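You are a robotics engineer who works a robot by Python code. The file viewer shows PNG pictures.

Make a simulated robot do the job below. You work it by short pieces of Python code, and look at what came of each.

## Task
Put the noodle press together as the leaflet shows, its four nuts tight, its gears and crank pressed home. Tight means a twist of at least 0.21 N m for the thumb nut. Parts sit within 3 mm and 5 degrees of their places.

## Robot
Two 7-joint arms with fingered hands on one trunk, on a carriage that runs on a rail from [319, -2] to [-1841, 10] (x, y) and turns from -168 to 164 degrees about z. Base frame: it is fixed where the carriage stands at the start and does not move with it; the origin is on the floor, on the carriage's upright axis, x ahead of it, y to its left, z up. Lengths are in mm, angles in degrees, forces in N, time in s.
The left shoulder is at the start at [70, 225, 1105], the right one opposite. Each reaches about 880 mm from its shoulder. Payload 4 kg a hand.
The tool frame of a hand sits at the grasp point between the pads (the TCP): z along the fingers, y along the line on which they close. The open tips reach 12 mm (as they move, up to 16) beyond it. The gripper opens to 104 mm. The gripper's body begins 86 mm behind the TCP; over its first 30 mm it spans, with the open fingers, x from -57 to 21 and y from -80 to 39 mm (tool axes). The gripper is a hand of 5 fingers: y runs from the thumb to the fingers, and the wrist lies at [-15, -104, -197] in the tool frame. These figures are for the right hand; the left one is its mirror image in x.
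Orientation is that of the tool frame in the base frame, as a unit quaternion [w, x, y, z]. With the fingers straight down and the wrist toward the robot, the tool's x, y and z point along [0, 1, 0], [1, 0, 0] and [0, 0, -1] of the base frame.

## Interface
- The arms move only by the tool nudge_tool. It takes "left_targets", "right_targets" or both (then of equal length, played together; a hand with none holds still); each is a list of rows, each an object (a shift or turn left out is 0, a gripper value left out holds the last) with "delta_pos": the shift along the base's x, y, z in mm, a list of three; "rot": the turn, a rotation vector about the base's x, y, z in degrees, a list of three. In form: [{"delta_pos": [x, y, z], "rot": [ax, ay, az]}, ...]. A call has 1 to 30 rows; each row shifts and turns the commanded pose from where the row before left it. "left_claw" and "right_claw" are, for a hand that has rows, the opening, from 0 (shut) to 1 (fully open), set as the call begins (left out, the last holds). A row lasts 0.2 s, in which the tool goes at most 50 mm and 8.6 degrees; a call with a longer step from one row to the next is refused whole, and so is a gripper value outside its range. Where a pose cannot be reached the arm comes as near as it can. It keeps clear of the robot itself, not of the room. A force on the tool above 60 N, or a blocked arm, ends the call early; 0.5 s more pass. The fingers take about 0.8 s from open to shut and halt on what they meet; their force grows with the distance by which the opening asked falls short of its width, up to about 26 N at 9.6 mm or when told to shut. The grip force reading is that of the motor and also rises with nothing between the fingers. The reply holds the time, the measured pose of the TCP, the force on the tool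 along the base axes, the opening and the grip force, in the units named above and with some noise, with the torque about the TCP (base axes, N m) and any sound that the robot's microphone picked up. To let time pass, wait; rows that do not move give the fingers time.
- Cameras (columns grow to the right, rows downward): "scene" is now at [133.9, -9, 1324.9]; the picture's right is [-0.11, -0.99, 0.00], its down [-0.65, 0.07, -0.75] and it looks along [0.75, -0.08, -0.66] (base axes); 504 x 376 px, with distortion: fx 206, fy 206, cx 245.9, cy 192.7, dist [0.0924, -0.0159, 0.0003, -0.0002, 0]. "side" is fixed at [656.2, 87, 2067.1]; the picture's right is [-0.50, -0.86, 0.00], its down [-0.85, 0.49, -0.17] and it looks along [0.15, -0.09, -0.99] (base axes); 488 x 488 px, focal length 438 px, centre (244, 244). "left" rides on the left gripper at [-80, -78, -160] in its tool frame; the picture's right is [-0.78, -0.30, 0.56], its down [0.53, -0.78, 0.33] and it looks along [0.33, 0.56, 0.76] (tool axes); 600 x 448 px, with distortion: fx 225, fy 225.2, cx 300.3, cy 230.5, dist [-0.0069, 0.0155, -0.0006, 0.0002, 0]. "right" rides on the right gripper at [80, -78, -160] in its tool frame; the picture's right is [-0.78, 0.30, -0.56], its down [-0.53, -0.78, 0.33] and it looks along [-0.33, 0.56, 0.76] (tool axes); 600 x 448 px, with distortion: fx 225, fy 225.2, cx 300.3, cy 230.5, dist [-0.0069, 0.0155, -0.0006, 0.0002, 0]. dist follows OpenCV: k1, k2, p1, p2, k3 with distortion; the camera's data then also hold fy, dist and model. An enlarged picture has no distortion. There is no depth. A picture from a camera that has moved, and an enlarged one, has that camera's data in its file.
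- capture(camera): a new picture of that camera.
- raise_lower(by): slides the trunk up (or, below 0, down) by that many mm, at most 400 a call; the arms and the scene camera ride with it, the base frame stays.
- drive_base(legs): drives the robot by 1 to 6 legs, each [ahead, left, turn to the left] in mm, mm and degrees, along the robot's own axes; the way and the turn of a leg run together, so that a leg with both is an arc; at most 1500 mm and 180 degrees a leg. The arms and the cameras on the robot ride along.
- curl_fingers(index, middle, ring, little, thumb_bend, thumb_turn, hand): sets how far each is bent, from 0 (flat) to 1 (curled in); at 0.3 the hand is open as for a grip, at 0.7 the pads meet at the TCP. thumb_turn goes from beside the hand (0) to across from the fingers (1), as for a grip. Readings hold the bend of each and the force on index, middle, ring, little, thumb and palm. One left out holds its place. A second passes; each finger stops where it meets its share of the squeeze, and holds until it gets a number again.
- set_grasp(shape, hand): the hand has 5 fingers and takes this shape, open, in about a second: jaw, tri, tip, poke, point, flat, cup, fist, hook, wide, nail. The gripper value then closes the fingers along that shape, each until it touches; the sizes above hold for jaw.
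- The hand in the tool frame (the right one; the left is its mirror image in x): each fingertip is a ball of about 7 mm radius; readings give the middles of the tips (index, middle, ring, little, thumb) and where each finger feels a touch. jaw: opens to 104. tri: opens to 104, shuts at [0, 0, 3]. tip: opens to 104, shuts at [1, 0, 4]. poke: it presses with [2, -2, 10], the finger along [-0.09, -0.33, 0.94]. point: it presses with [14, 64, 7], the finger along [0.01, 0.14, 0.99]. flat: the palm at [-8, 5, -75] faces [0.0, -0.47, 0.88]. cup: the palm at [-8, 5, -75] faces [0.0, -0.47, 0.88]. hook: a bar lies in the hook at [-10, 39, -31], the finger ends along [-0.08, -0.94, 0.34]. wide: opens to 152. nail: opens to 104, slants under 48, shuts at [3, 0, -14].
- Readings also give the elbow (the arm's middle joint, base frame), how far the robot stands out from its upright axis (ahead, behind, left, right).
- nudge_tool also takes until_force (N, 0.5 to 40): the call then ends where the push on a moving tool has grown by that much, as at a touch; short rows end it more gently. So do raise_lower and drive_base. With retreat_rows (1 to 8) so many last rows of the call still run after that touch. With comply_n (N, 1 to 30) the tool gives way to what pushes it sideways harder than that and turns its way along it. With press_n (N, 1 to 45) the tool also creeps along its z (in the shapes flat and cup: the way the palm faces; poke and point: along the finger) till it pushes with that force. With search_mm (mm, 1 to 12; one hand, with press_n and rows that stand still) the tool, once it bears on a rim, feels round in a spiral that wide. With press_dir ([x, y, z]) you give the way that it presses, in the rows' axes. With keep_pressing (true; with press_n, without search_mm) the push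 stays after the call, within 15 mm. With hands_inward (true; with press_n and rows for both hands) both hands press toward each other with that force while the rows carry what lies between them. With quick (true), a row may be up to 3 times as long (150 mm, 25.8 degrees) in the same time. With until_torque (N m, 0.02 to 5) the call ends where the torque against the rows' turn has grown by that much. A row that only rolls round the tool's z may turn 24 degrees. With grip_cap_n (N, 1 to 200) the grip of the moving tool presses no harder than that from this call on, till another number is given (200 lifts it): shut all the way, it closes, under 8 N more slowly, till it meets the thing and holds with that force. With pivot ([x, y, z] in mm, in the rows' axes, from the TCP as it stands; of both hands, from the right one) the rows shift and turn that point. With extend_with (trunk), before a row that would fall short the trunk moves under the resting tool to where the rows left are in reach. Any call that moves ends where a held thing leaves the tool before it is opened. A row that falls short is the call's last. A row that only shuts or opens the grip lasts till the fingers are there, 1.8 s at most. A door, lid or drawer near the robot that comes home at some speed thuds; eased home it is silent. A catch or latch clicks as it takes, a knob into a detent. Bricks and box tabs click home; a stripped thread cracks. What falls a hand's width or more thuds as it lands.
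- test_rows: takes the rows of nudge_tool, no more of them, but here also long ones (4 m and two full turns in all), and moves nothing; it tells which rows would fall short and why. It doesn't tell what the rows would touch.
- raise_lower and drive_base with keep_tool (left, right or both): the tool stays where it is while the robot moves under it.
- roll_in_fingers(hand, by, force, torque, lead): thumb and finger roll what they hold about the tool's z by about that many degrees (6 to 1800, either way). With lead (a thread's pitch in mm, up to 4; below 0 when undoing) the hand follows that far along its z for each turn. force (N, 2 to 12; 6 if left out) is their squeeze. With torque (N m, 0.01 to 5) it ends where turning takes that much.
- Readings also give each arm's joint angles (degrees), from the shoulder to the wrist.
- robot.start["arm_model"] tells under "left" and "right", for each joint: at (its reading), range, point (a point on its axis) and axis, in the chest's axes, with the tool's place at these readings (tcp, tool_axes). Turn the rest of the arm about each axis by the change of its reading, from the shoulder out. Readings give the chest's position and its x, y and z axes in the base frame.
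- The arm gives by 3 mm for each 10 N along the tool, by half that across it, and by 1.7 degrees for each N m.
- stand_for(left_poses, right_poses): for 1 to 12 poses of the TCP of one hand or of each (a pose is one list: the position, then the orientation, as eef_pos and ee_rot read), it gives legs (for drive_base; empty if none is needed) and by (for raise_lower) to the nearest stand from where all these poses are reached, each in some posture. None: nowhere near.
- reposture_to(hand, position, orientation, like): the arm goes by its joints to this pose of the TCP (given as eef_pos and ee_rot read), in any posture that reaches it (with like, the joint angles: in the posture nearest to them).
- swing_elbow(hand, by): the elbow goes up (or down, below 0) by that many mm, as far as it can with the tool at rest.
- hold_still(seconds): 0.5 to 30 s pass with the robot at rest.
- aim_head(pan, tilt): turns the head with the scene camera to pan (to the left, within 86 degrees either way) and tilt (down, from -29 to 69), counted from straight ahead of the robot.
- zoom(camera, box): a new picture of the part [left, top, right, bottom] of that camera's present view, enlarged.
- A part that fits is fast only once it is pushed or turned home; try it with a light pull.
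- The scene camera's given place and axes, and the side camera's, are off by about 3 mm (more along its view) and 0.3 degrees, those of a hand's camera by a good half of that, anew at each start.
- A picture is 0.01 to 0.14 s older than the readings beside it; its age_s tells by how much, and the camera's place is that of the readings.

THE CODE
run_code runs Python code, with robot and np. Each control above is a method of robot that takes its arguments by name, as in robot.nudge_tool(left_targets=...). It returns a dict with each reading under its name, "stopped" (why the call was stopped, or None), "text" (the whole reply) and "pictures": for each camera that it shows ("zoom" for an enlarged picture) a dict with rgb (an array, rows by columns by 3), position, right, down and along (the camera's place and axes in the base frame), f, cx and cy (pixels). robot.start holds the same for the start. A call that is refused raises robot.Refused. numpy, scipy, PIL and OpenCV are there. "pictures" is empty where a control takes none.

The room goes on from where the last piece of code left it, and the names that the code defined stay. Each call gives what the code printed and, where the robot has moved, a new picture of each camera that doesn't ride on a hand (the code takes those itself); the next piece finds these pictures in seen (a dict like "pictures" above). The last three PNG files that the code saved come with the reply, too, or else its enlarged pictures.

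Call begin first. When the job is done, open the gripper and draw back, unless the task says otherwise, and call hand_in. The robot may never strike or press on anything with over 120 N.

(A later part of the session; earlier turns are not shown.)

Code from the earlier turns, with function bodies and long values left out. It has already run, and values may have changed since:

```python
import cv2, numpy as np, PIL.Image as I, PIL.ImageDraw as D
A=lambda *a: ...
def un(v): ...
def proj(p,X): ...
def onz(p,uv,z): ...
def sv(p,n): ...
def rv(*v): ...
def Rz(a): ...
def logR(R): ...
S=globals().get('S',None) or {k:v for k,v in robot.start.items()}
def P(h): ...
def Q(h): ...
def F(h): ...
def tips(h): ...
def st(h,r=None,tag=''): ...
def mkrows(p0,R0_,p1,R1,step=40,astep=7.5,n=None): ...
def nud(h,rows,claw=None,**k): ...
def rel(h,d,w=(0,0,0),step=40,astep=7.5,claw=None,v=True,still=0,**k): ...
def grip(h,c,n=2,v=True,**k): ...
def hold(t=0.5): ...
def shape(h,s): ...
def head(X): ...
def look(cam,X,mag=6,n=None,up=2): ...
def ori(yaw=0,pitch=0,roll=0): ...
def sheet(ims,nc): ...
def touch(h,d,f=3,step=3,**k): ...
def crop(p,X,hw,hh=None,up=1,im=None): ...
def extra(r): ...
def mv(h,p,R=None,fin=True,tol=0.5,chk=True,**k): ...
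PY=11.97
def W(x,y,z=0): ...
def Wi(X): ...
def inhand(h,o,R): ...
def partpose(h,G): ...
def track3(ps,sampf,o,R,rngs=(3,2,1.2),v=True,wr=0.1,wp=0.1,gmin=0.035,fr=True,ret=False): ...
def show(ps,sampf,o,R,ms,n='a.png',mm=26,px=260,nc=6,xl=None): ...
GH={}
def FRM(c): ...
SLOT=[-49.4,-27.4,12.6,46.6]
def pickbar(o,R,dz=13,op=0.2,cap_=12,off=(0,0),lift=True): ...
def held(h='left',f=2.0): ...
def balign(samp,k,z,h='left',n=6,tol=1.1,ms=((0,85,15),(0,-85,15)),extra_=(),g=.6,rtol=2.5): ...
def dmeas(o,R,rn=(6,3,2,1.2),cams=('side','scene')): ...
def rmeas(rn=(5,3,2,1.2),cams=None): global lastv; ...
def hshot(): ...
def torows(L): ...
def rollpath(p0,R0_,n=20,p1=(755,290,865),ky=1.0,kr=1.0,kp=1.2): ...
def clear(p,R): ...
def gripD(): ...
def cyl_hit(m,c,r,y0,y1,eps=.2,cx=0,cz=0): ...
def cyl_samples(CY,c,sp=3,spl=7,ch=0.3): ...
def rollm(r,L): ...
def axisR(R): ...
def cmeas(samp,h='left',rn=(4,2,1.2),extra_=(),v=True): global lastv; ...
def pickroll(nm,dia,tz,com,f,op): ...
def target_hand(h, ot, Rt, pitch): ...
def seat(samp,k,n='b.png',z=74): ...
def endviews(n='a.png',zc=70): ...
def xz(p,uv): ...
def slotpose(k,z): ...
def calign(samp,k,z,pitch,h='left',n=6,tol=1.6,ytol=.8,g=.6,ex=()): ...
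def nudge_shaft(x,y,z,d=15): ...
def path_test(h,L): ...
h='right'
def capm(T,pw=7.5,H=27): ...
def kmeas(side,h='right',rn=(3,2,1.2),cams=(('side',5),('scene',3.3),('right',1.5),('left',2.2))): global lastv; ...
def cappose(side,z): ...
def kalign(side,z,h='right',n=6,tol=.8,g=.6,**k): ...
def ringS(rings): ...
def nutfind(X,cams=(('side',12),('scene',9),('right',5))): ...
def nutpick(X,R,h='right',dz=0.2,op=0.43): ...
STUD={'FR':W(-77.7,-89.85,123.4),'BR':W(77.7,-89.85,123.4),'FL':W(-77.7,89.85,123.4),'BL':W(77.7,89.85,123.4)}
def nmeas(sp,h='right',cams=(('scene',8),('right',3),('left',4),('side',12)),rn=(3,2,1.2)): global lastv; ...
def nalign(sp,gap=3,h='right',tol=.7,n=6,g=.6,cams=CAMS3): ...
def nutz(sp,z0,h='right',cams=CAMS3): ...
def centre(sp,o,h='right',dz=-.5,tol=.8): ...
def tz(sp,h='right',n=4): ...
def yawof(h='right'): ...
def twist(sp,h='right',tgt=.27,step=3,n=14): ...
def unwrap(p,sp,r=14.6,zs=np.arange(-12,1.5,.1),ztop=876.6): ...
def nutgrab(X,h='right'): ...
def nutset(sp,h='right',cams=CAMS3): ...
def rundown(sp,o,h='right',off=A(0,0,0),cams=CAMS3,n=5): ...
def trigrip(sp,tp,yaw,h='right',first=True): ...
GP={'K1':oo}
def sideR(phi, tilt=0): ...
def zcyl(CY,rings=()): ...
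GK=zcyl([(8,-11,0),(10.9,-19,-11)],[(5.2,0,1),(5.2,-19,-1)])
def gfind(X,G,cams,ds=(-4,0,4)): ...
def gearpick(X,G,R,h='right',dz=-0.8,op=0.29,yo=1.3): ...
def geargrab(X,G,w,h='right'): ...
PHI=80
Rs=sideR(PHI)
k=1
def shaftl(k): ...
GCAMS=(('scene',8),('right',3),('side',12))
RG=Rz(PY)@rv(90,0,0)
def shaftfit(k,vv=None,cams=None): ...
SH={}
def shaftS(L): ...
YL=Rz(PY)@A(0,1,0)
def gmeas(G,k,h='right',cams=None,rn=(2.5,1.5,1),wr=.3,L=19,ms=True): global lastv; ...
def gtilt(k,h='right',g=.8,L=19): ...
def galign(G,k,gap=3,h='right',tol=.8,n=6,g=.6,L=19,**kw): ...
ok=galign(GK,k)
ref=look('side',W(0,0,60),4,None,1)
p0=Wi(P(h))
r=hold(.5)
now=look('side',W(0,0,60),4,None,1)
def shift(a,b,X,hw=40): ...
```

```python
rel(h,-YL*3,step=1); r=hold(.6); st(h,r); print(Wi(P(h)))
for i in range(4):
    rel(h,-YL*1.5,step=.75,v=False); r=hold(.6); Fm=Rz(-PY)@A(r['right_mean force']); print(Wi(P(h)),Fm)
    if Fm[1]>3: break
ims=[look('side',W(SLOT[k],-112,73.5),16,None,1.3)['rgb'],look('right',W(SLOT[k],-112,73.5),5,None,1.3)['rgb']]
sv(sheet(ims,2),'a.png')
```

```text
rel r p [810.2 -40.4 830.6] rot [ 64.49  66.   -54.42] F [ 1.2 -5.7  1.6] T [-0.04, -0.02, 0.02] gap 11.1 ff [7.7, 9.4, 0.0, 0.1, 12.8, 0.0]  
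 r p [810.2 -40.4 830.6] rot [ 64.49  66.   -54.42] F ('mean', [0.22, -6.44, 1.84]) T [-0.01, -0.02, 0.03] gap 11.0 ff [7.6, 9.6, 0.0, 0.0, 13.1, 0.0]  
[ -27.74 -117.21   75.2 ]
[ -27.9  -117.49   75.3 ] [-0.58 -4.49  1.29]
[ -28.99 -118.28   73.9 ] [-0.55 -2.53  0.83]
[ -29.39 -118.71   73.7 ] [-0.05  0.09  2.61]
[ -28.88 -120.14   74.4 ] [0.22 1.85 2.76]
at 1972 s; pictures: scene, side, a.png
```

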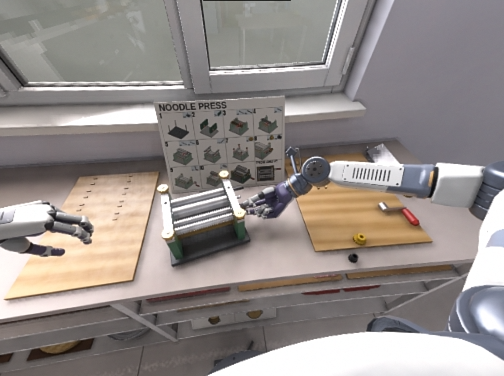

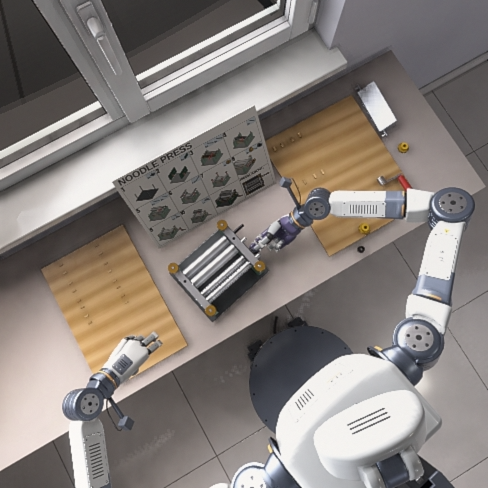

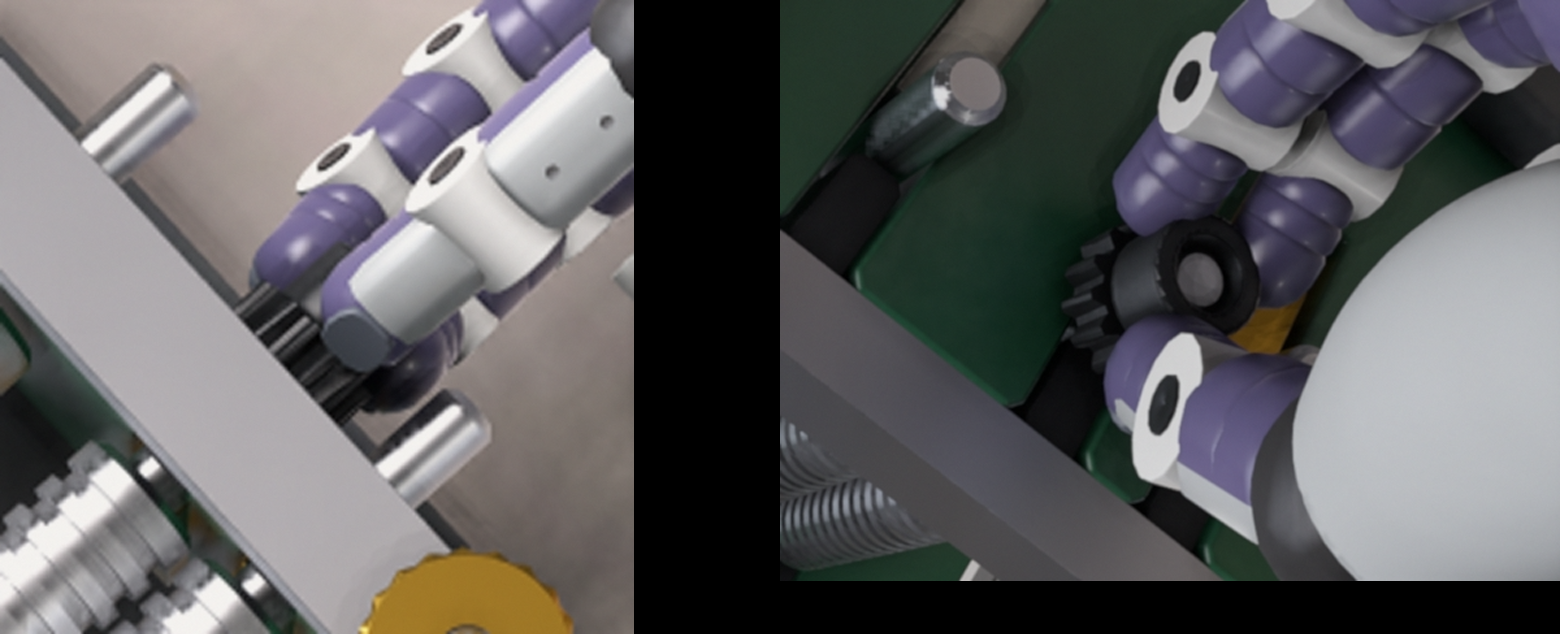

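```python
for i in range(3):
    rel(h,-YL*1.2,step=.6,v=False); r=hold(.6); Fm=Rz(-PY)@A(r['right_mean force']); print(Wi(P(h)),Fm)
    if Fm[1]>3.2: break
rel(h,YL*2,step=1,v=False)
grip(h,0.27,n=4)
rel(h,-YL*35,step=7); hold(.6)
def gseat(G,k,y0=-121,cams=(('scene',9),('right',4),('side',14)),n='a.png',L=19):
    X=W(SH[k][0],y0,SH[k][2]); vv=[look(c,X+YL*8,m,None,1) for c,m in cams]
    C=[track3(vv,G,X+YL*d,RG,rngs=(2,1.2,.8),fr=True,wr=1.5,gmin=.02,v=False,ret=True) for d in(-4,-2,0,2)]
    o,R,s=max(C,key=lambda t:t[2]); print('gear',k,'score %.2f'%s,'outer face',Wi(o)-A(SH[k][0],0,SH[k][2]))
    show(vv,G,o,R,((0,0,-8),),n,px=450,nc=4,mm=24); return vv
vv=gseat(GK,k); show(vv,None,W(SH[k][0],-112,73.5),RG,((0,0,0),),'b.png',px=450,nc=4,mm=24)
```

```text
[ -28.79 -121.18   74.3 ] [-0.66  0.63  1.17]
[ -28.56 -123.48   74.7 ] [-0.85  0.85  2.48]
[ -26.43 -125.98   74.4 ] [-0.5   0.85  1.35]
grip r p [813.2 -45.8 829.3] rot [ 64.49  66.18 -54.22] F ('mean', [-0.12, -0.57, 0.37]) T [-0.01, 0.01, 0.03] gap 28.6 ff [0.0, 0.0, 0.0, 0.0, 0.0, 0.0]  
rel r p [818.9 -80.5 827.8] rot [ 64.58  66.09 -54.23] F [0.4 1.  0.9] T [0.0, 0.04, -0.01] gap 28.6 ff [0.0, 0.0, 0.0, 0.1, 0.0, 0.0]  
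gear 1 score 0.43 outer face [   0.19 -123.68   -0.39]
at 1981 s; pictures: scene, side, a.png, b.png
```

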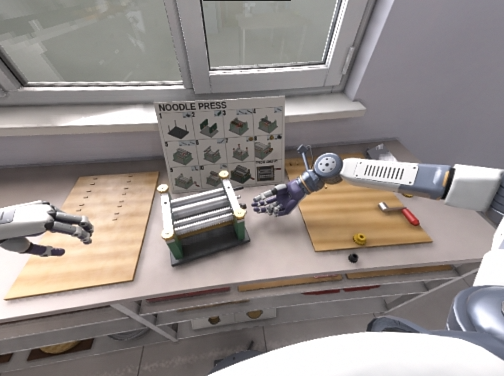

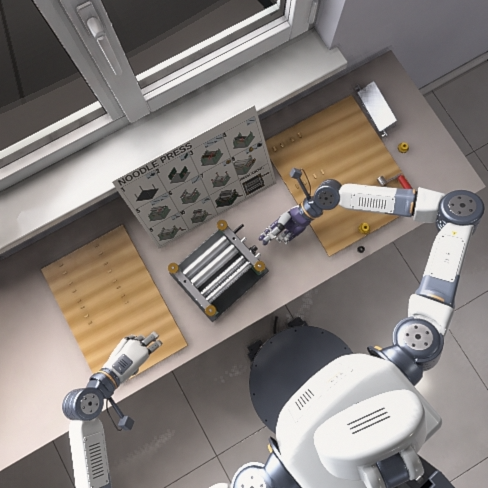

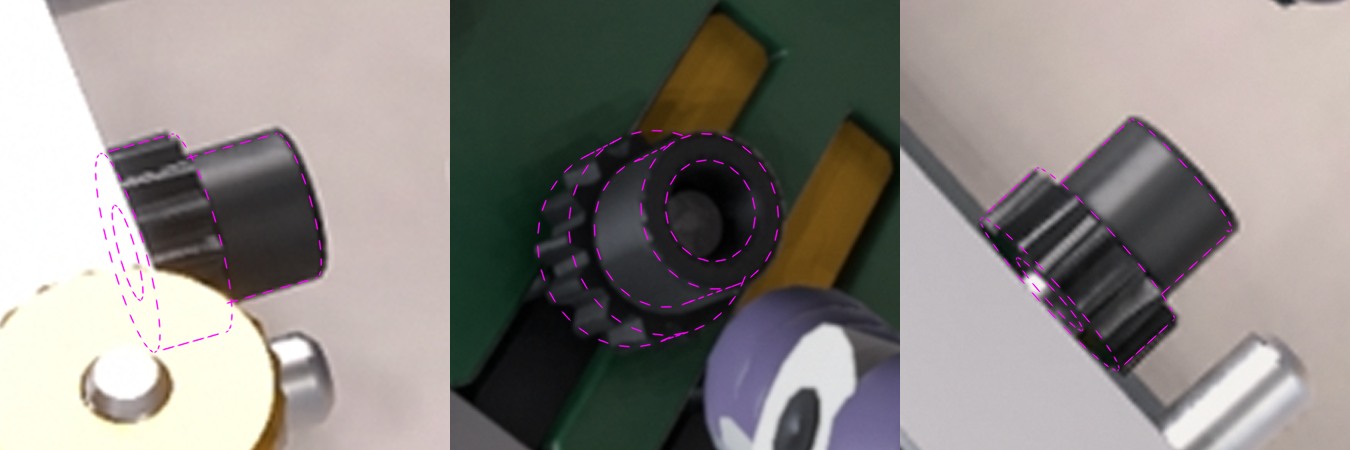

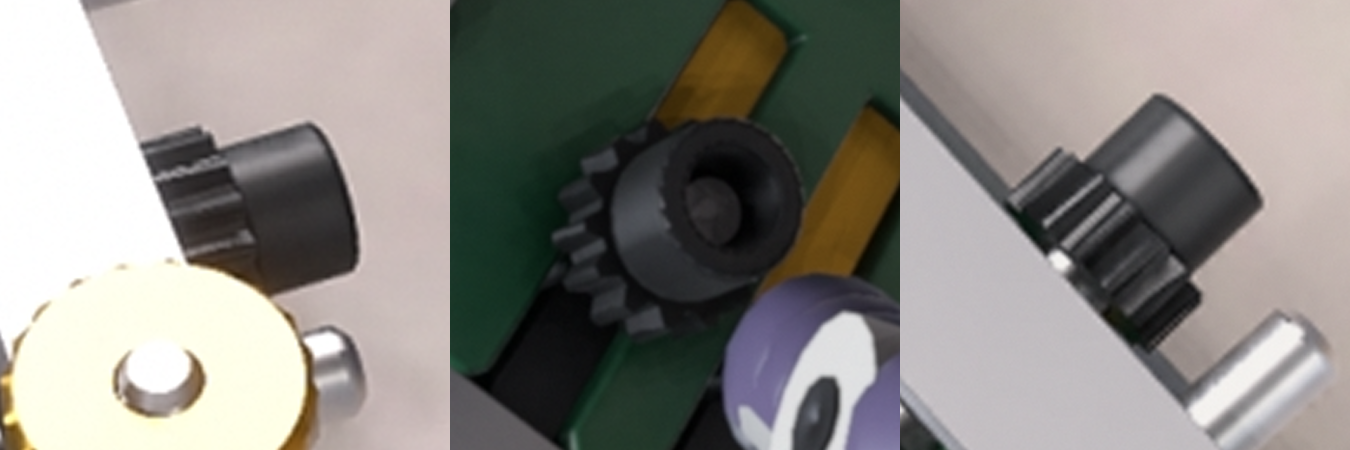

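```python
def sideL(phi):
    z=A(0,-1,0); y=A(np.cos(np.radians(phi)),0,-np.sin(np.radians(phi))); return Rz(PY)@np.c_[np.cross(y,z),y,z]
RL_=sideL(60)
path_test('left',[(W(0,200,130),RL_),(W(0,130,80),RL_),(W(0,88,80),RL_)])
shape('left','fist')
mv('left',W(0,200,130),RL_,fin=False)
mv('left',W(0,120,80),RL_,fin=False,step=20)
print(A(S['left_fingertips']))
r=touch('left',-YL*45,f=2.5,step=2); r=hold(.5); st('left',r); print(Wi(P('left')),S['left_touch'])
head(W(0,0,70))
ims=[look('side',W(0,110,60),7,None,1.3)['rgb'],look('scene',W(0,110,60),4,None,1.5)['rgb'],look('left',W(0,100,60),1.5,None,1)['rgb']]
sv(sheet(ims,3),'a.png')
```

```text
every row is in reach
fist l p [708.8 339.7 891.8] rot [ -9.34 -13.15 -69.47] F [0.2 0.3 0. ] T [-0.02, 0.02, -0.03] gap 0.2 ff [0.0, 0.0, 0.0, 0.1, 0.1, 0.0]  
go err 3.1/0.3 l p [774.1 275.6 883.7] rot [-87.06  38.78  55.79] F [1.1 0.3 0.7] T [0.01, 0.01, 0.0] gap 0.2 ff [0.0, 0.0, 0.1, 0.0, 0.0, 0.0]  
go err 0.7/0.3 l p [787.9 197.3 836. ] rot [-86.67  38.44  55.63] F [-0.5 -0.2  0.1] T [0.02, 0.0, 0.02] gap 0.2 ff [0.1, 0.0, 0.0, 0.0, 0.0, 0.1]  
[[ -5.3  -4.8 -58.3]
 [ 10.2  -7.2 -56.5]
 [ 25.  -10.8 -63.2]
 [ 36.3  -9.2 -66.4]
 [-20.3  17.8 -19.1]]
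touch l p [793.3 167.9 837.6] rot [-86.74  38.34  55.61] F [-0.7  1.2  1.5] T [0.01, -0.01, 0.05] gap 0.2 ff [0.0, 0.0, 0.0, 0.0, 1.2, 0.1] STOP stopped in row 19 (left hand): the force on the tool changed by as much as was asked; the commanded pose now lies on the row's line, as far along as the tool got 
 l p [793.3 168.1 837.4] rot [-86.74  38.34  55.61] F ('mean', [-0.19, 1.18, 0.38]) T [-0.01, -0.01, 0.05] gap 0.2 ff [0.0, 0.0, 0.0, 0.1, 1.4, 0.1]  
[-1.03 90.26 82.  ] [None, None, None, None, [-15.9, 15.0, -11.1]]
at 1994 s; pictures: scene, side
```

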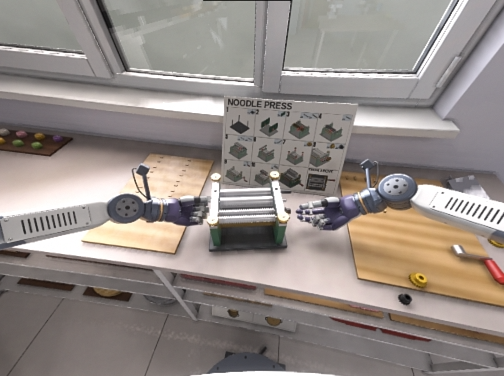

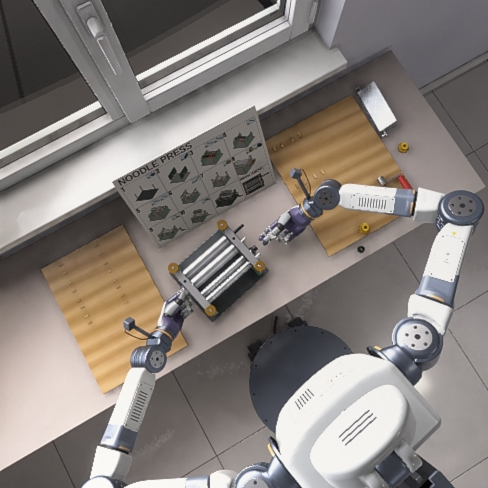

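```python
r=nud('left',[{}]*6,press_n=5,keep_pressing=True); st('left',r); print(Wi(P('left')))
shape(h,'tip'); grip(h,0.0,n=6,grip_cap_n=20); T=A(S['right_fingertips']); print(T[[0,4]])
mid=(T[0]+T[4])/2
Rs=sideR(PHI)
def tipgo(k,y,h='right',R=None):
    R=Rs if R is None else R
    T=A(S[h+'_fingertips']); mid=(T[0]+T[4])/2
    mv(h,W(SH[k][0],y,SH[k][2])-R@mid,R,step=10,tol=.7)
tipgo(k,-138); hold(.5)
r=touch(h,YL*16,f=3,step=1); r=hold(.5); st(h,r); print(Wi(tips(h)[[0,4]][0]),Wi(tips(h)[4]),S['right_touch'])
vv=[look(c,W(SH[k][0],-118,73.5),m,None,1) for c,m in (('scene',9),('right',4),('side',14))]
show(vv,None,W(SH[k][0],-118,73.5),RG,((0,0,0),),'b.png',px=450,nc=4,mm=24)
```

```text
l p [793.  166.2 835.9] rot [-86.76  38.3   55.88] F ('mean', [-1.32, 3.59, 1.17]) T [0.03, -0.02, 0.09] gap 95.9 ff [0.0, 0.1, 0.1, 0.0, 4.4, 0.0]  
[-1.72 88.46 80.5 ]
tip r p [817.6 -80.4 829.1] rot [ 64.58  66.09 -54.23] F [ 0.  -1.1 -0.2] T [-0.01, 0.01, 0.0] gap 103.7 ff [0.0, 0.0, 0.0, 0.0, 0.0, 0.0]  
grip r p [817.6 -80.3 829.1] rot [ 64.4   66.1  -54.14] F ('mean', [0.04, -0.1, -0.07]) T [0.01, -0.02, -0.01] gap 10.9 ff [0.0, 0.0, 0.0, 0.1, 0.0, 0.0]  
[[ 1.3 23.5  3.9]
 [ 0.  -4.1  3.2]]
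fine 1 err [-0.49  0.24  0.01]/0.25 r p [813.2 -64.3 838. ] rot [ 65.64  68.1  -52.61] F [ 0.5 -0.3  0.6] T [0.05, 0.0, 0.01] gap 1.7 ff [0.0, 0.0, 0.0, 0.0, 0.0, 0.1]  
touch r p [809.7 -49.8 837.4] rot [ 65.64  68.1  -52.61] F [0.6 0.6 0.4] T [-0.01, 0.0, 0.01] gap 0.0 ff [0.1, 0.0, 0.0, 0.0, 0.0, 0.0] STOP stopped in row 16 (right hand): the force on the tool changed by as much as was asked; the commanded pose now lies on the row's line, as far along as the tool got 
 r p [809.5 -49.9 837.4] rot [ 65.64  68.1  -52.61] F ('mean', [0.55, 0.36, -0.15]) T [0.02, -0.02, 0.02] gap 0.1 ff [0.1, 0.1, 0.1, 0.0, 0.0, 0.0]  
[ -27.47 -135.32  105.14] [ -37.79 -133.65   68.78] [[6.5, 7.4, 4.4], [-5.7, 7.9, 4.0], None, None, [-0.5, -6.7, 3.2]]
at 2011 s; pictures: scene, side, b.png
```

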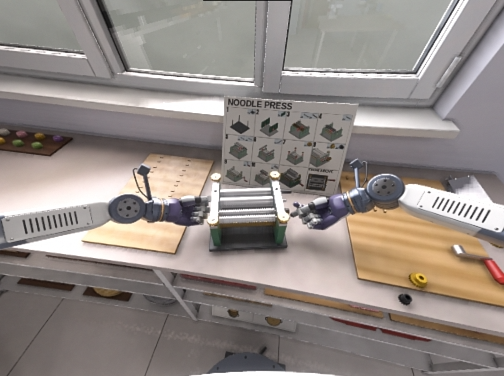

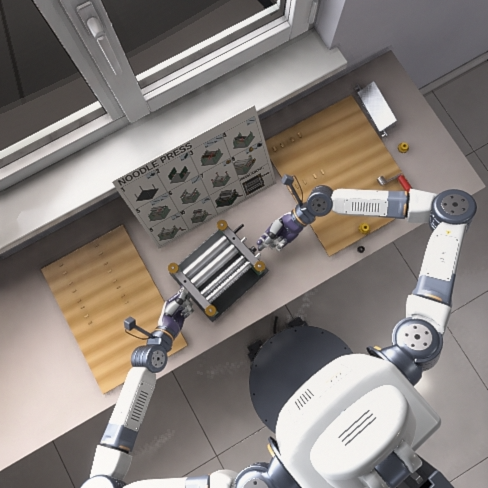

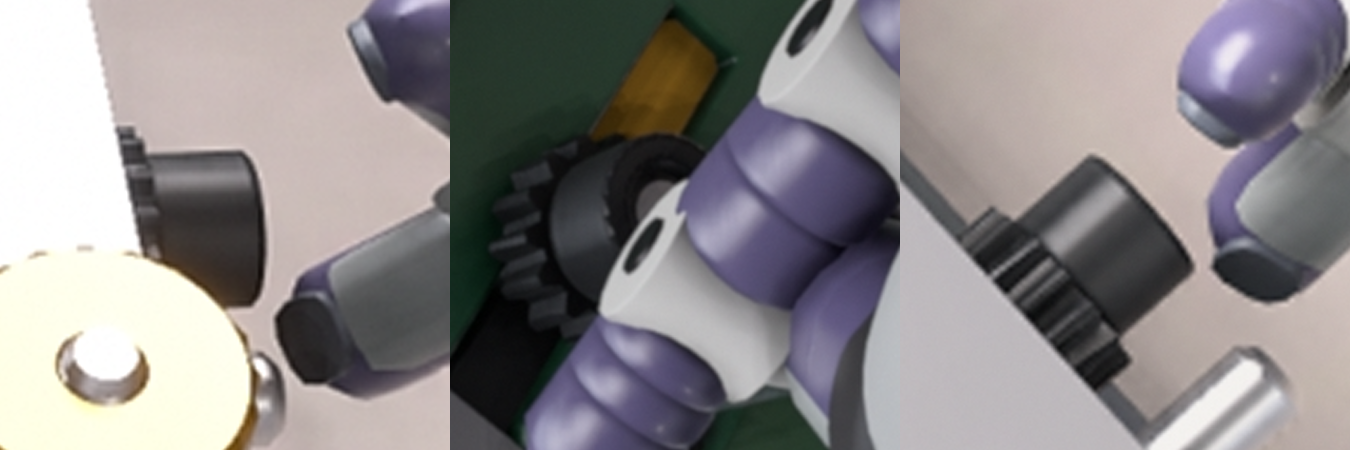

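```python
rel(h,-YL*45,step=8)
grip(h,0.3,n=5)
shape(h,'poke'); hold(.5); print(A(S['right_fingertips'])); print(A(S['left_fingertips']),S['left_shape'],F('left'))
vv=gseat(GK,k)
ims=[look('side',P(h),8,None,1.2)['rgb'],look('scene',P(h),5,None,1.2)['rgb'],look('right',P(h),2,None,1)['rgb']]
sv(sheet(ims,3),'b.png')
```

```text
rel r p [819.7 -93.1 838.1] rot [ 65.74  68.01 -52.61] F [-0.2  0.9 -0.1] T [-0.02, -0.02, -0.02] gap 0.0 ff [0.0, 0.0, 0.0, 0.0, 0.1, 0.0]  
grip r p [819.6 -93.  837.9] rot [ 65.48  68.31 -52.72] F ('mean', [-0.03, 0.16, 0.13]) T [-0.03, 0.02, -0.03] gap 29.5 ff [0.0, 0.0, 0.0, 0.0, 0.0, 0.0]  
poke r p [819.9 -93.9 837.3] rot [ 65.55  68.19 -52.61] F [ 0.1 -1.4  0.1] T [0.0, 0.02, 0.0] gap 0.1 ff [0.0, 0.0, 0.0, 0.0, 0.0, 0.0]  
[[  1.9  -0.2   3.4]
 [ -8.7  -3.6 -46.9]
 [-24.7  -6.2 -55.8]
 [-37.1  -7.6 -62.1]
 [  5.9  -3.1 -41. ]]
[[ -5.2  -5.2 -58.2]
 [ 10.2  -7.5 -57.3]
 [ 25.  -10.8 -63.2]
 [ 36.3  -9.2 -66.4]
 [-19.7  18.2 -19.9]] fist [-3.5  5.  -1.7]
gear 1 score 0.49 outer face [  -0.07 -121.      0.4 ]
at 2023 s; pictures: scene, side, a.png, b.png
```

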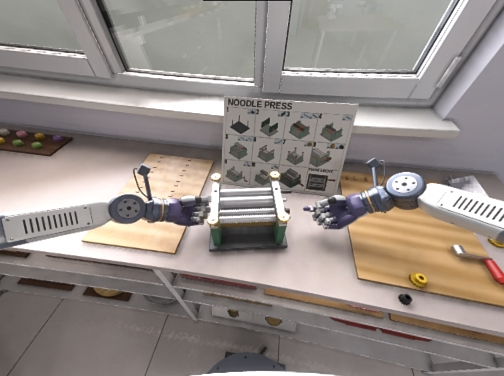

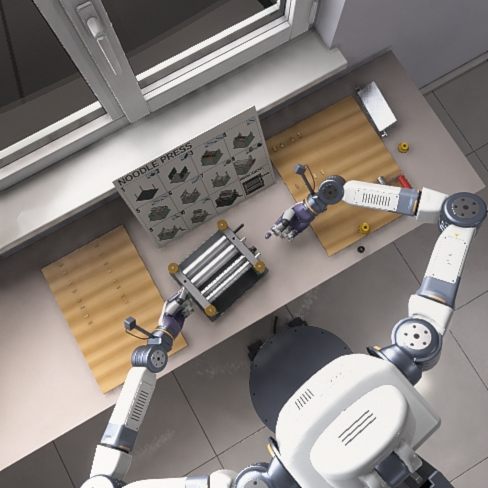

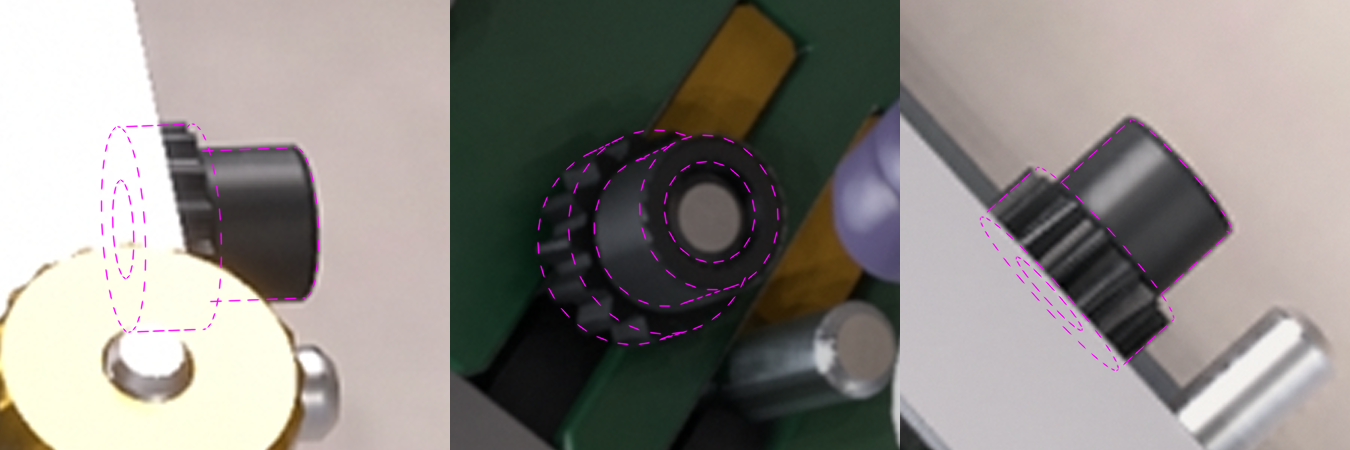

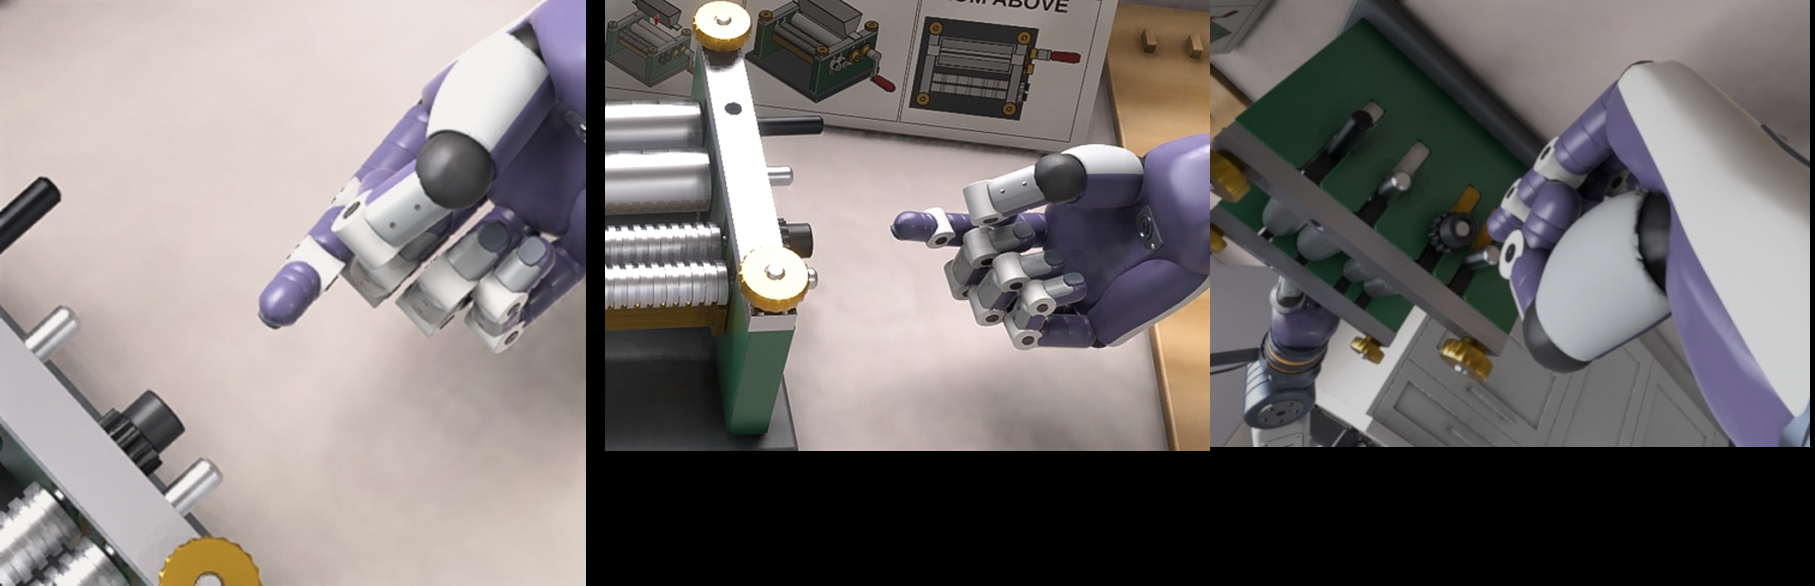

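```python
FD=un(A(-0.09,-0.33,0.94))
def pokeR(phi):
    R=sideR(phi); d=R@FD; ax=np.cross(d,YL); return rv(un(ax)*np.degrees(np.arcsin(np.linalg.norm(ax))))@R
Rk=pokeR(60)
def pokego(X,h='right',R=None,**k):
    R=Rk if R is None else R
    mv(h,X-R@A(S[h+'_fingertips'])[0],R,**k)
def tipl(h='right'): return Wi(tips(h)[0])
pokego(W(SH[k][0],-160,SH[k][2]+6.5),fin=False)
pokego(W(SH[k][0],-134,SH[k][2]+6.5),step=10,tol=.6); hold(.6); print(tipl()-SH[k])
r=touch(h,YL*12,f=2.5,step=1); r=hold(.5); print(tipl()-SH[k],S['right_touch'][0])
vv=[look(c,W(SH[k][0],-118,73.5),m,None,1) for c,m in (('scene',9),('right',4),('side',14))]
show(vv,None,W(SH[k][0],-118,73.5),RG,((0,0,0),),'b.png',px=450,nc=4,mm=24)
```

```text
go err 1.1/0.5 r p [818.5 -84.9 835.5] rot [ 70.52  36.67 -51.41] F [-0.1  0.3 -0.6] T [-0.01, -0.02, 0.03] gap 0.1 ff [0.0, 0.0, 0.0, 0.0, 0.0, 0.0]  
fine 5 err [0.47 0.78 0.26]/0.12 r p [813.2 -59.4 835. ] rot [ 70.16  37.04 -51.32] F [-0.6 -0.8 -0.1] T [0.02, -0.01, 0.0] gap 0.1 ff [0.1, 0.0, 0.0, 0.0, 0.0, 0.1]  
[  0.62 -14.07   6.67]
touch r p [811.4 -53.  834.6] rot [ 70.16  37.04 -51.32] F [ 0.5 -1.6  1.1] T [-0.04, -0.02, -0.03] gap 0.1 ff [0.4, 0.1, 0.1, 0.1, 0.1, 0.0] STOP stopped in row 12 (right hand): the force on the tool changed by as much as was asked; the commanded pose now lies on the row's line, as far along as the tool got 
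[ 0.61 -8.67  5.54] [1.2, 0.5, 9.7]
at 2039 s; pictures: scene, side, b.png
```

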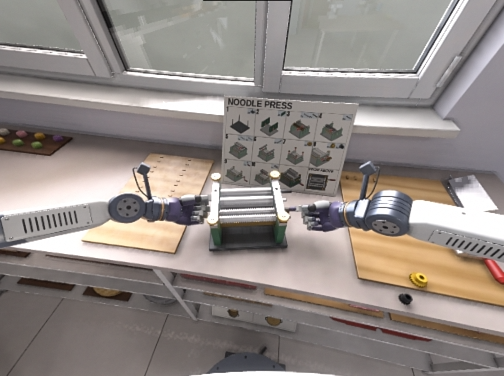

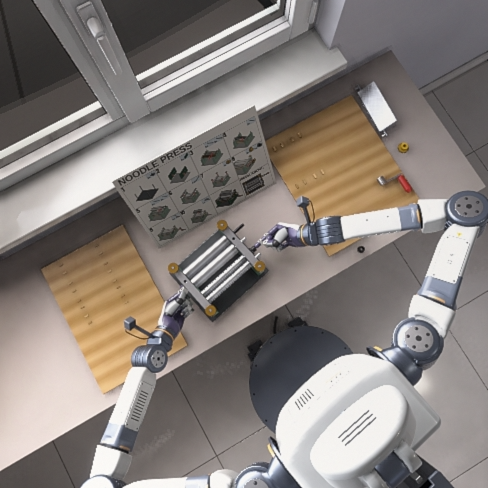

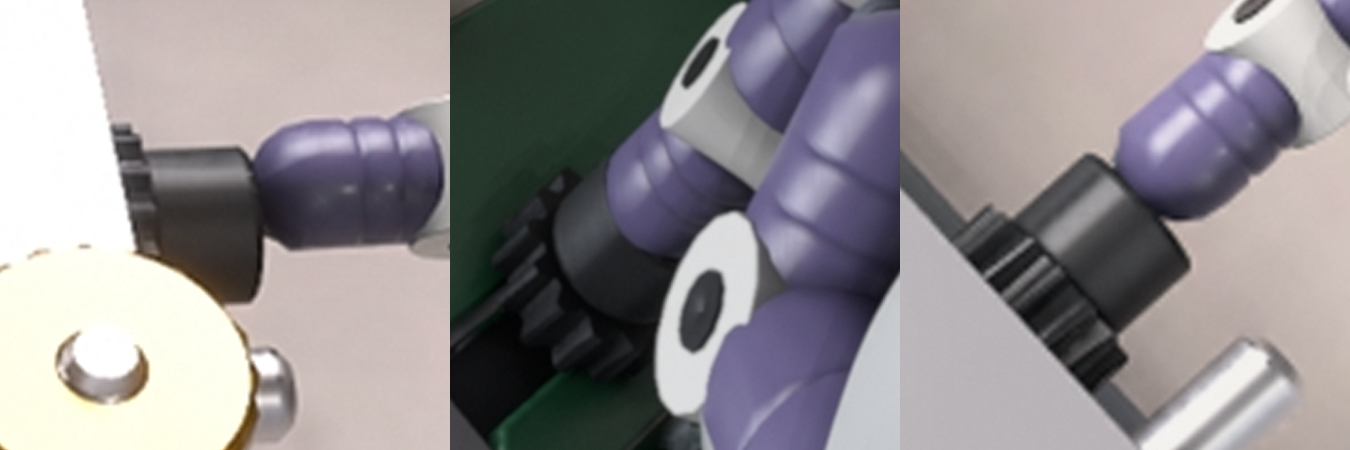

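```python
def pressramp(k,fs=(6,10,15,20),h='right',yg=-110):
    Xg=W(SH[k][0],yg,80)
    a0=look('side',Xg,10,None,1); 
    for f in fs:
        r=nud(h,[{}]*8,press_n=f,press_dir=[float(x) for x in YL])
        a1=look('side',Xg,10,None,1)
        print(f,'F',Rz(-PY)@A(r[h+'_mean force']),'FL',Rz(-PY)@F('left'),'tip',tipl(h)-SH[k],'gear',shift(a0,a1,Xg,24)[:2],'nut',shift(a0,a1,STUD['FR'] if k<2 else STUD['BR'],50)[:2],r['stopped'],extra(r))
        if r['stopped']: break
pressramp(k)
vv=[look(c,W(SH[k][0],-118,73.5),m,None,1) for c,m in (('scene',9),('right',4),('side',14))]
show(vv,None,W(SH[k][0],-118,73.5),RG,((0,0,0),),'b.png',px=450,nc=4,mm=24)
```

```text
6 F [-0.28 -5.07  0.81] FL [-0.74  3.73  0.3 ] tip [ 0.92 -8.24  5.24] gear [ 0.27 -0.24] nut [0.01 0.  ] None heard: snap
10 F [-0.23 -9.53  0.66] FL [-0.42  5.71  0.6 ] tip [ 2.18 -7.56  3.78] gear [ 0.2  -0.19] nut [ 0.   -0.01] None 
15 F [ -0.29 -14.04   0.31] FL [-0.7   5.36  0.9 ] tip [ 1.53 -7.68  4.11] gear [ 0.37 -0.12] nut [-0. -0.] None 
20 F [ -0.85 -19.62   0.59] FL [ 1.59  3.14 -1.1 ] tip [ 2.03 -7.8   4.  ] gear [ 0.66 -0.21] nut [-0.05  0.03] None
at 2047 s; pictures: scene, side, b.png
```

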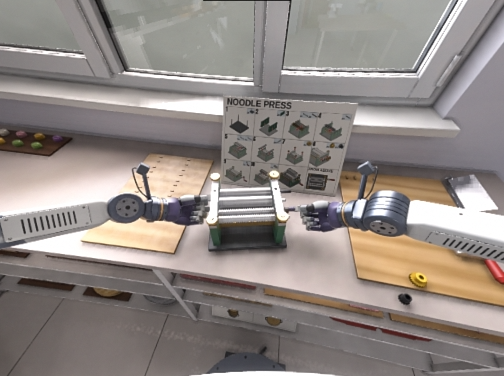

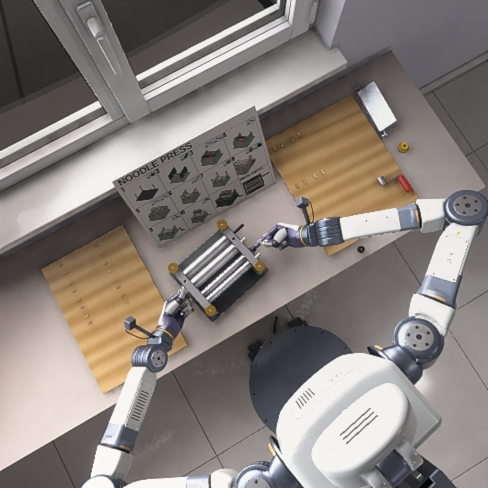

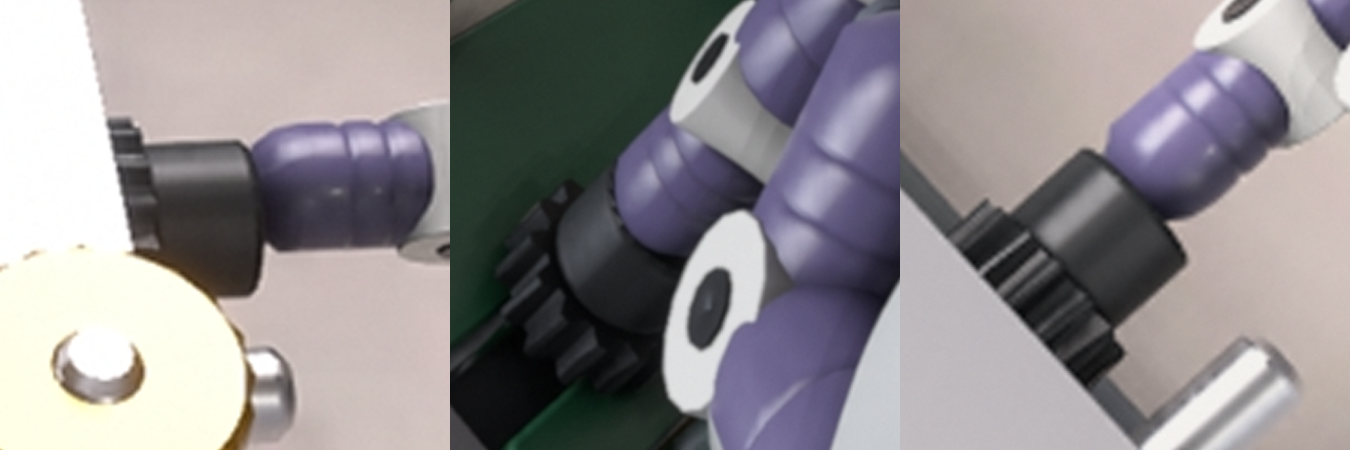

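```python
rel(h,-YL*12,step=3); rel(h,-YL*45,step=15)
rel('left',YL*40,step=8)
vv=gseat(GK,k,n='b.png')
X=GP['K2']; Rn=ori(90,1)
path_test(h,[(A(800,-250,900),ori(80,10)),(X+A(0,0,70),Rn),(X,Rn)])
mv(h,A(800,-250,900),ori(80,10),fin=False)
shape(h,'tri'); head(X)
X,vv=gfind(X,GK,(('side',16),('scene',12)),ds=(-2,0,2)); X[2]=759.6
pp=gearpick(X,GK,Rn)
if np.linalg.norm(P(h)-pp)<2.2: geargrab(X,GK,14)
```

```text
rel r p [811.7 -52.9 833.6] rot [ 70.09  36.82 -51.27] F [ 1.8 -2.8 -1.7] T [-0.01, 0.02, 0.04] gap 0.1 ff [0.3, 0.0, 0.1, 0.1, 0.1, 0.0]  
rel r p [821.4 -96.7 834.5] rot [ 70.21  36.93 -50.93] F [0.5 0.2 0. ] T [-0.03, -0.04, 0.04] gap 0.1 ff [0.0, 0.1, 0.1, 0.0, 0.1, 0.1]  
rel l p [785.6 200.1 837.3] rot [-86.59  38.55  55.64] F [ 0.2 -0.2  0. ] T [-0.01, 0.01, -0.01] gap 0.0 ff [0.0, 0.0, 0.0, 0.1, 0.1, 0.0]  
gear 1 score 0.48 outer face [  -0.62 -120.24    1.19]
every row is in reach
go err 3.0/0.1 r p [ 797.9 -252.1  900.1] rot [ 7.05 -8.29 79.87] F [0.3 0.4 0.6] T [-0.01, 0.0, -0.03] gap 0.1 ff [0.0, 0.0, 0.0, 0.1, 0.0, 0.1]  
tri r p [ 797.9 -251.9  900.1] rot [ 7.14 -8.2  79.87] F [-0.2  0.5  0. ] T [0.0, 0.02, -0.02] gap 96.2 ff [0.0, 0.1, 0.0, 0.1, 0.0, 0.0]  
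0.58 [ 655.6  -330.09  759.94]
go err 1.1/0.5 r p [ 656.7 -331.7  818.9] rot [ 0.81 -1.17 89.65] F [ 0.7 -0.3  0.3] T [0.01, 0.02, 0.02] gap 29.7 ff [0.0, 0.0, 0.0, 0.0, 0.1, 0.0]  
go err 2.8/0.3 r p [ 655.1 -328.8  774. ] rot [ 0.81 -0.63 90.23] F [-0.7 -0.5  0.3] T [0.01, 0.01, 0.03] gap 30.5 ff [0.0, 0.1, 0.1, 0.0, 0.1, 0.0]  
fine 2 err [-0.    0.09  0.92]/0.27 r p [ 655.6 -331.3  775.7] rot [ 0.81 -0.63 89.77] F [-0.3 -0.4 -0.8] T [0.02, -0.01, 0.02] gap 30.5 ff [0.0, 0.1, 0.1, 0.0, 0.0, 0.0]  
trk n [78] mad 0.17 score 0.78
hand cam says [ 0.06 -0.34  0.  ]
touch r p [ 655.2 -331.5  758.3] rot [ 0.81 -0.63 89.77] F [0.4 0.4 0.6] T [0.0, 0.02, 0.0] gap 30.5 ff [0.0, 0.0, 0.0, 0.0, 0.0, 0.1]  
centre err [-0.53  0.16 -0.38]
err [-0.53  0.16 -0.38] [[ 646.98 -309.3   754.67]
 [ 664.58 -309.28  754.73]
 [ 654.8  -353.95  755.04]]
grip r p [ 655.1 -331.4  758.6] rot [ 0.81 -0.63 89.77] F ('mean', [0.08, 0.08, 0.27]) T [0.03, 0.02, -0.01] gap 10.8 ff [1.9, 1.9, 0.0, 0.0, 3.1, 0.1]  
[[  8.4  10.6   3.3]
 [ -9.2  10.1   3.5]
 [  0.2 -14.2   3.5]] [[5.4, 7.0, 5.0], [-5.0, 6.7, 6.5], None, None, [0.2, -7.9, 2.1]]
grip r p [ 655.  -331.4  758.7] rot [ 0.81 -0.63 89.77] F ('mean', [-0.15, -0.07, 0.35]) T [0.02, 0.0, 0.01] gap 10.2 ff [5.6, 5.1, 0.0, 0.0, 11.2, 0.0]  
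[[  8.6  10.3   3.5]
 [-10.4  11.5   4.6]
 [  0.5 -13.4   2.3]] [[6.6, 6.0, 4.6], [-5.0, 7.8, 7.6], None, None, [0.8, -8.1, 2.7]]
rel r p [ 655.5 -332.2  783. ] rot [ 0.63 -0.63 89.65] F [ 1.5 -0.4  0.1] T [0.0, 0.0, -0.01] gap 10.1 ff [5.7, 5.2, 0.1, 0.1, 11.1, 0.1]  
trk n [18, 20] mad 0.16 score 0.76
[ 654.42 -329.72  785.17] [-1.2   1.99 -0.05] [ 1.1   2.51 -2.33]
at 2074 s; pictures: scene, side, b.png, a.png
```

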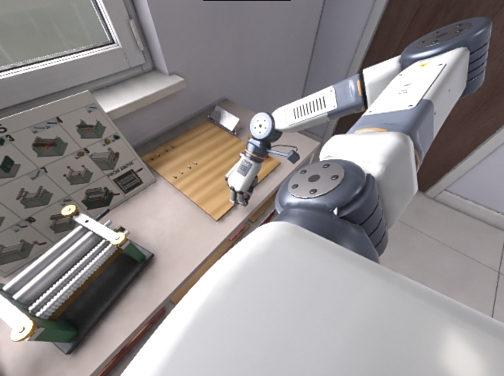

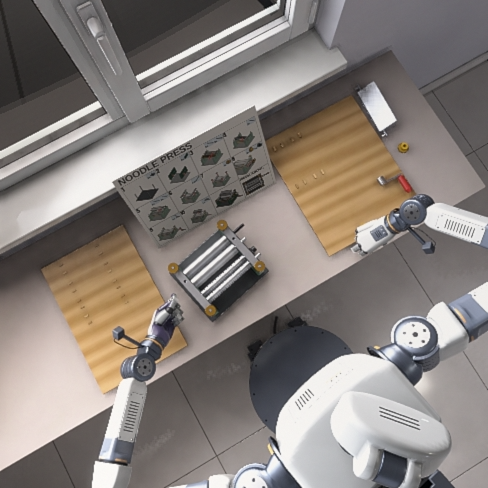

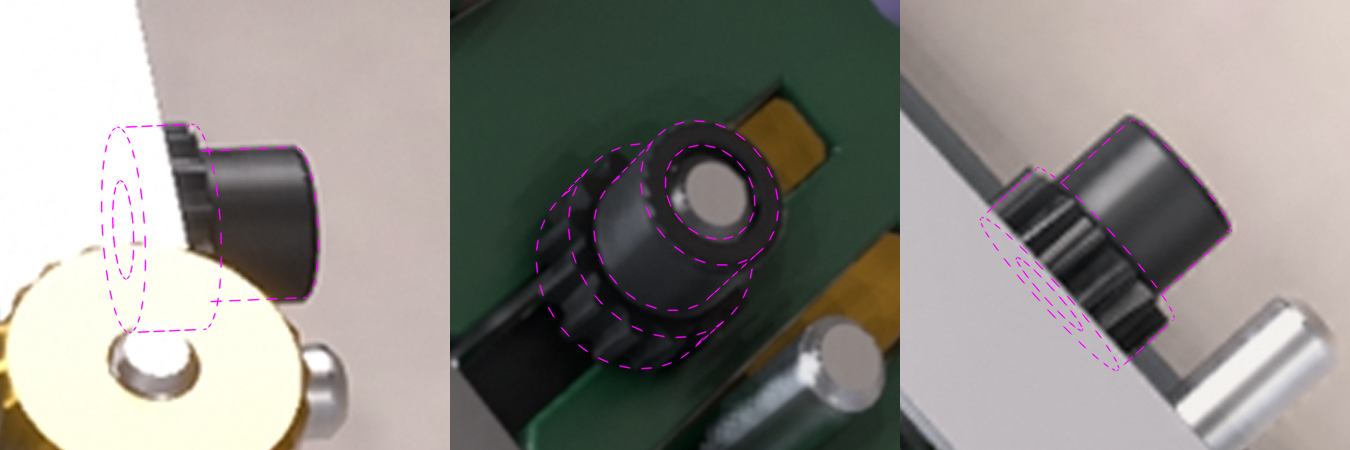

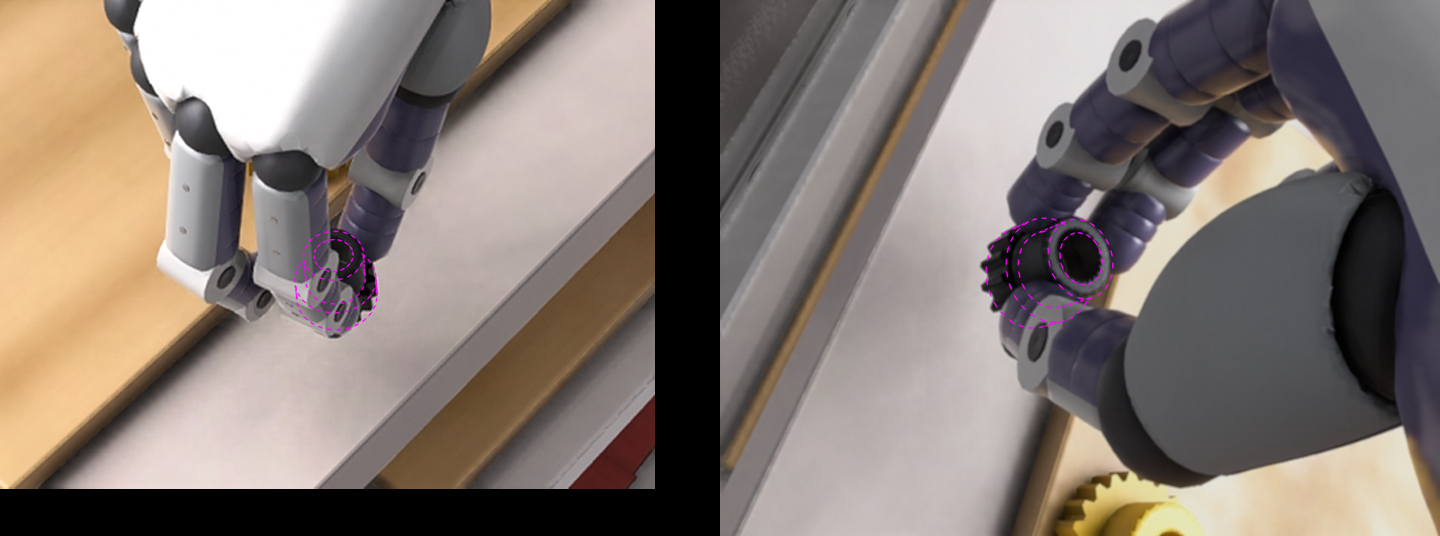

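```python
def gearcarry(k,phi,G,h='right',via=None):
    global Rs
    Rs=sideR(phi); p1=W(SLOT[k],SH[k][1]-85,130); p2=W(SLOT[k],SH[k][1]-42,73.5)
    up=P(h).copy(); up[2]=890
    L=[(up,Q(h))]+(via or [])+[(p1,Rs),(p2,Rs),(W(SLOT[k],-120,73.5),Rs)]
    path_test(h,L)
    for p,R in L[:-2]: mv(h,p,R,fin=False,astep=6); held(h)
    mv(h,p2,Rs,fin=False,step=15); held(h)
    head(W(SLOT[k],-125,73.5)); hold(.6)
    GH[h]=inhand(h,P(h)+Q(h)@A(.7,1.5,0),RG)
    o,R=gmeas(G,k,rn=(3,2,1.2),wr=.1)
    return o,R
k=0
o,R=gearcarry(k,100,GK,via=[(A(760,-280,900),ori(85,10))])
```

```text
every row is in reach
go err 2.1/0.1 r p [ 654.5 -331.2  888.4] rot [ 0.72 -0.72 89.77] F [ 0.5  0.  -0.4] T [0.02, 0.01, 0.04] gap 9.7 ff [5.8, 5.3, 0.0, 0.0, 11.2, 0.0]  
go err 1.8/0.3 r p [ 760.8 -278.4  900.2] rot [ 7.31 -7.84 84.94] F [ 0.2 -0.6 -0.1] T [0.01, 0.02, 0.04] gap 9.7 ff [6.2, 5.9, 0.0, 0.0, 11.6, 0.1]  
go err 3.8/0.4 r p [ 806.9 -134.7  885.1] rot [ 54.41  80.55 -67.77] F [-0.6 -1.4  1. ] T [0.02, 0.0, -0.01] gap 10.1 ff [8.3, 6.8, 0.0, 0.0, 12.1, 0.0]  
go err 1.8/0.3 r p [796.7 -88.3 828.5] rot [ 54.4   81.16 -67.68] F [-0.2  0.1  0.1] T [0.0, 0.0, 0.0] gap 10.1 ff [8.4, 6.8, 0.0, 0.2, 12.2, 0.0]  
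 t 2085.9 score 0.69 axis dx,dz deg [3.24 3.87] front [  0.02 -22.89  -0.09] inhand [ 0.34  1.07 -0.4 ] [-2.53  4.39]
at 2086 s; pictures: scene, side, a.png
```

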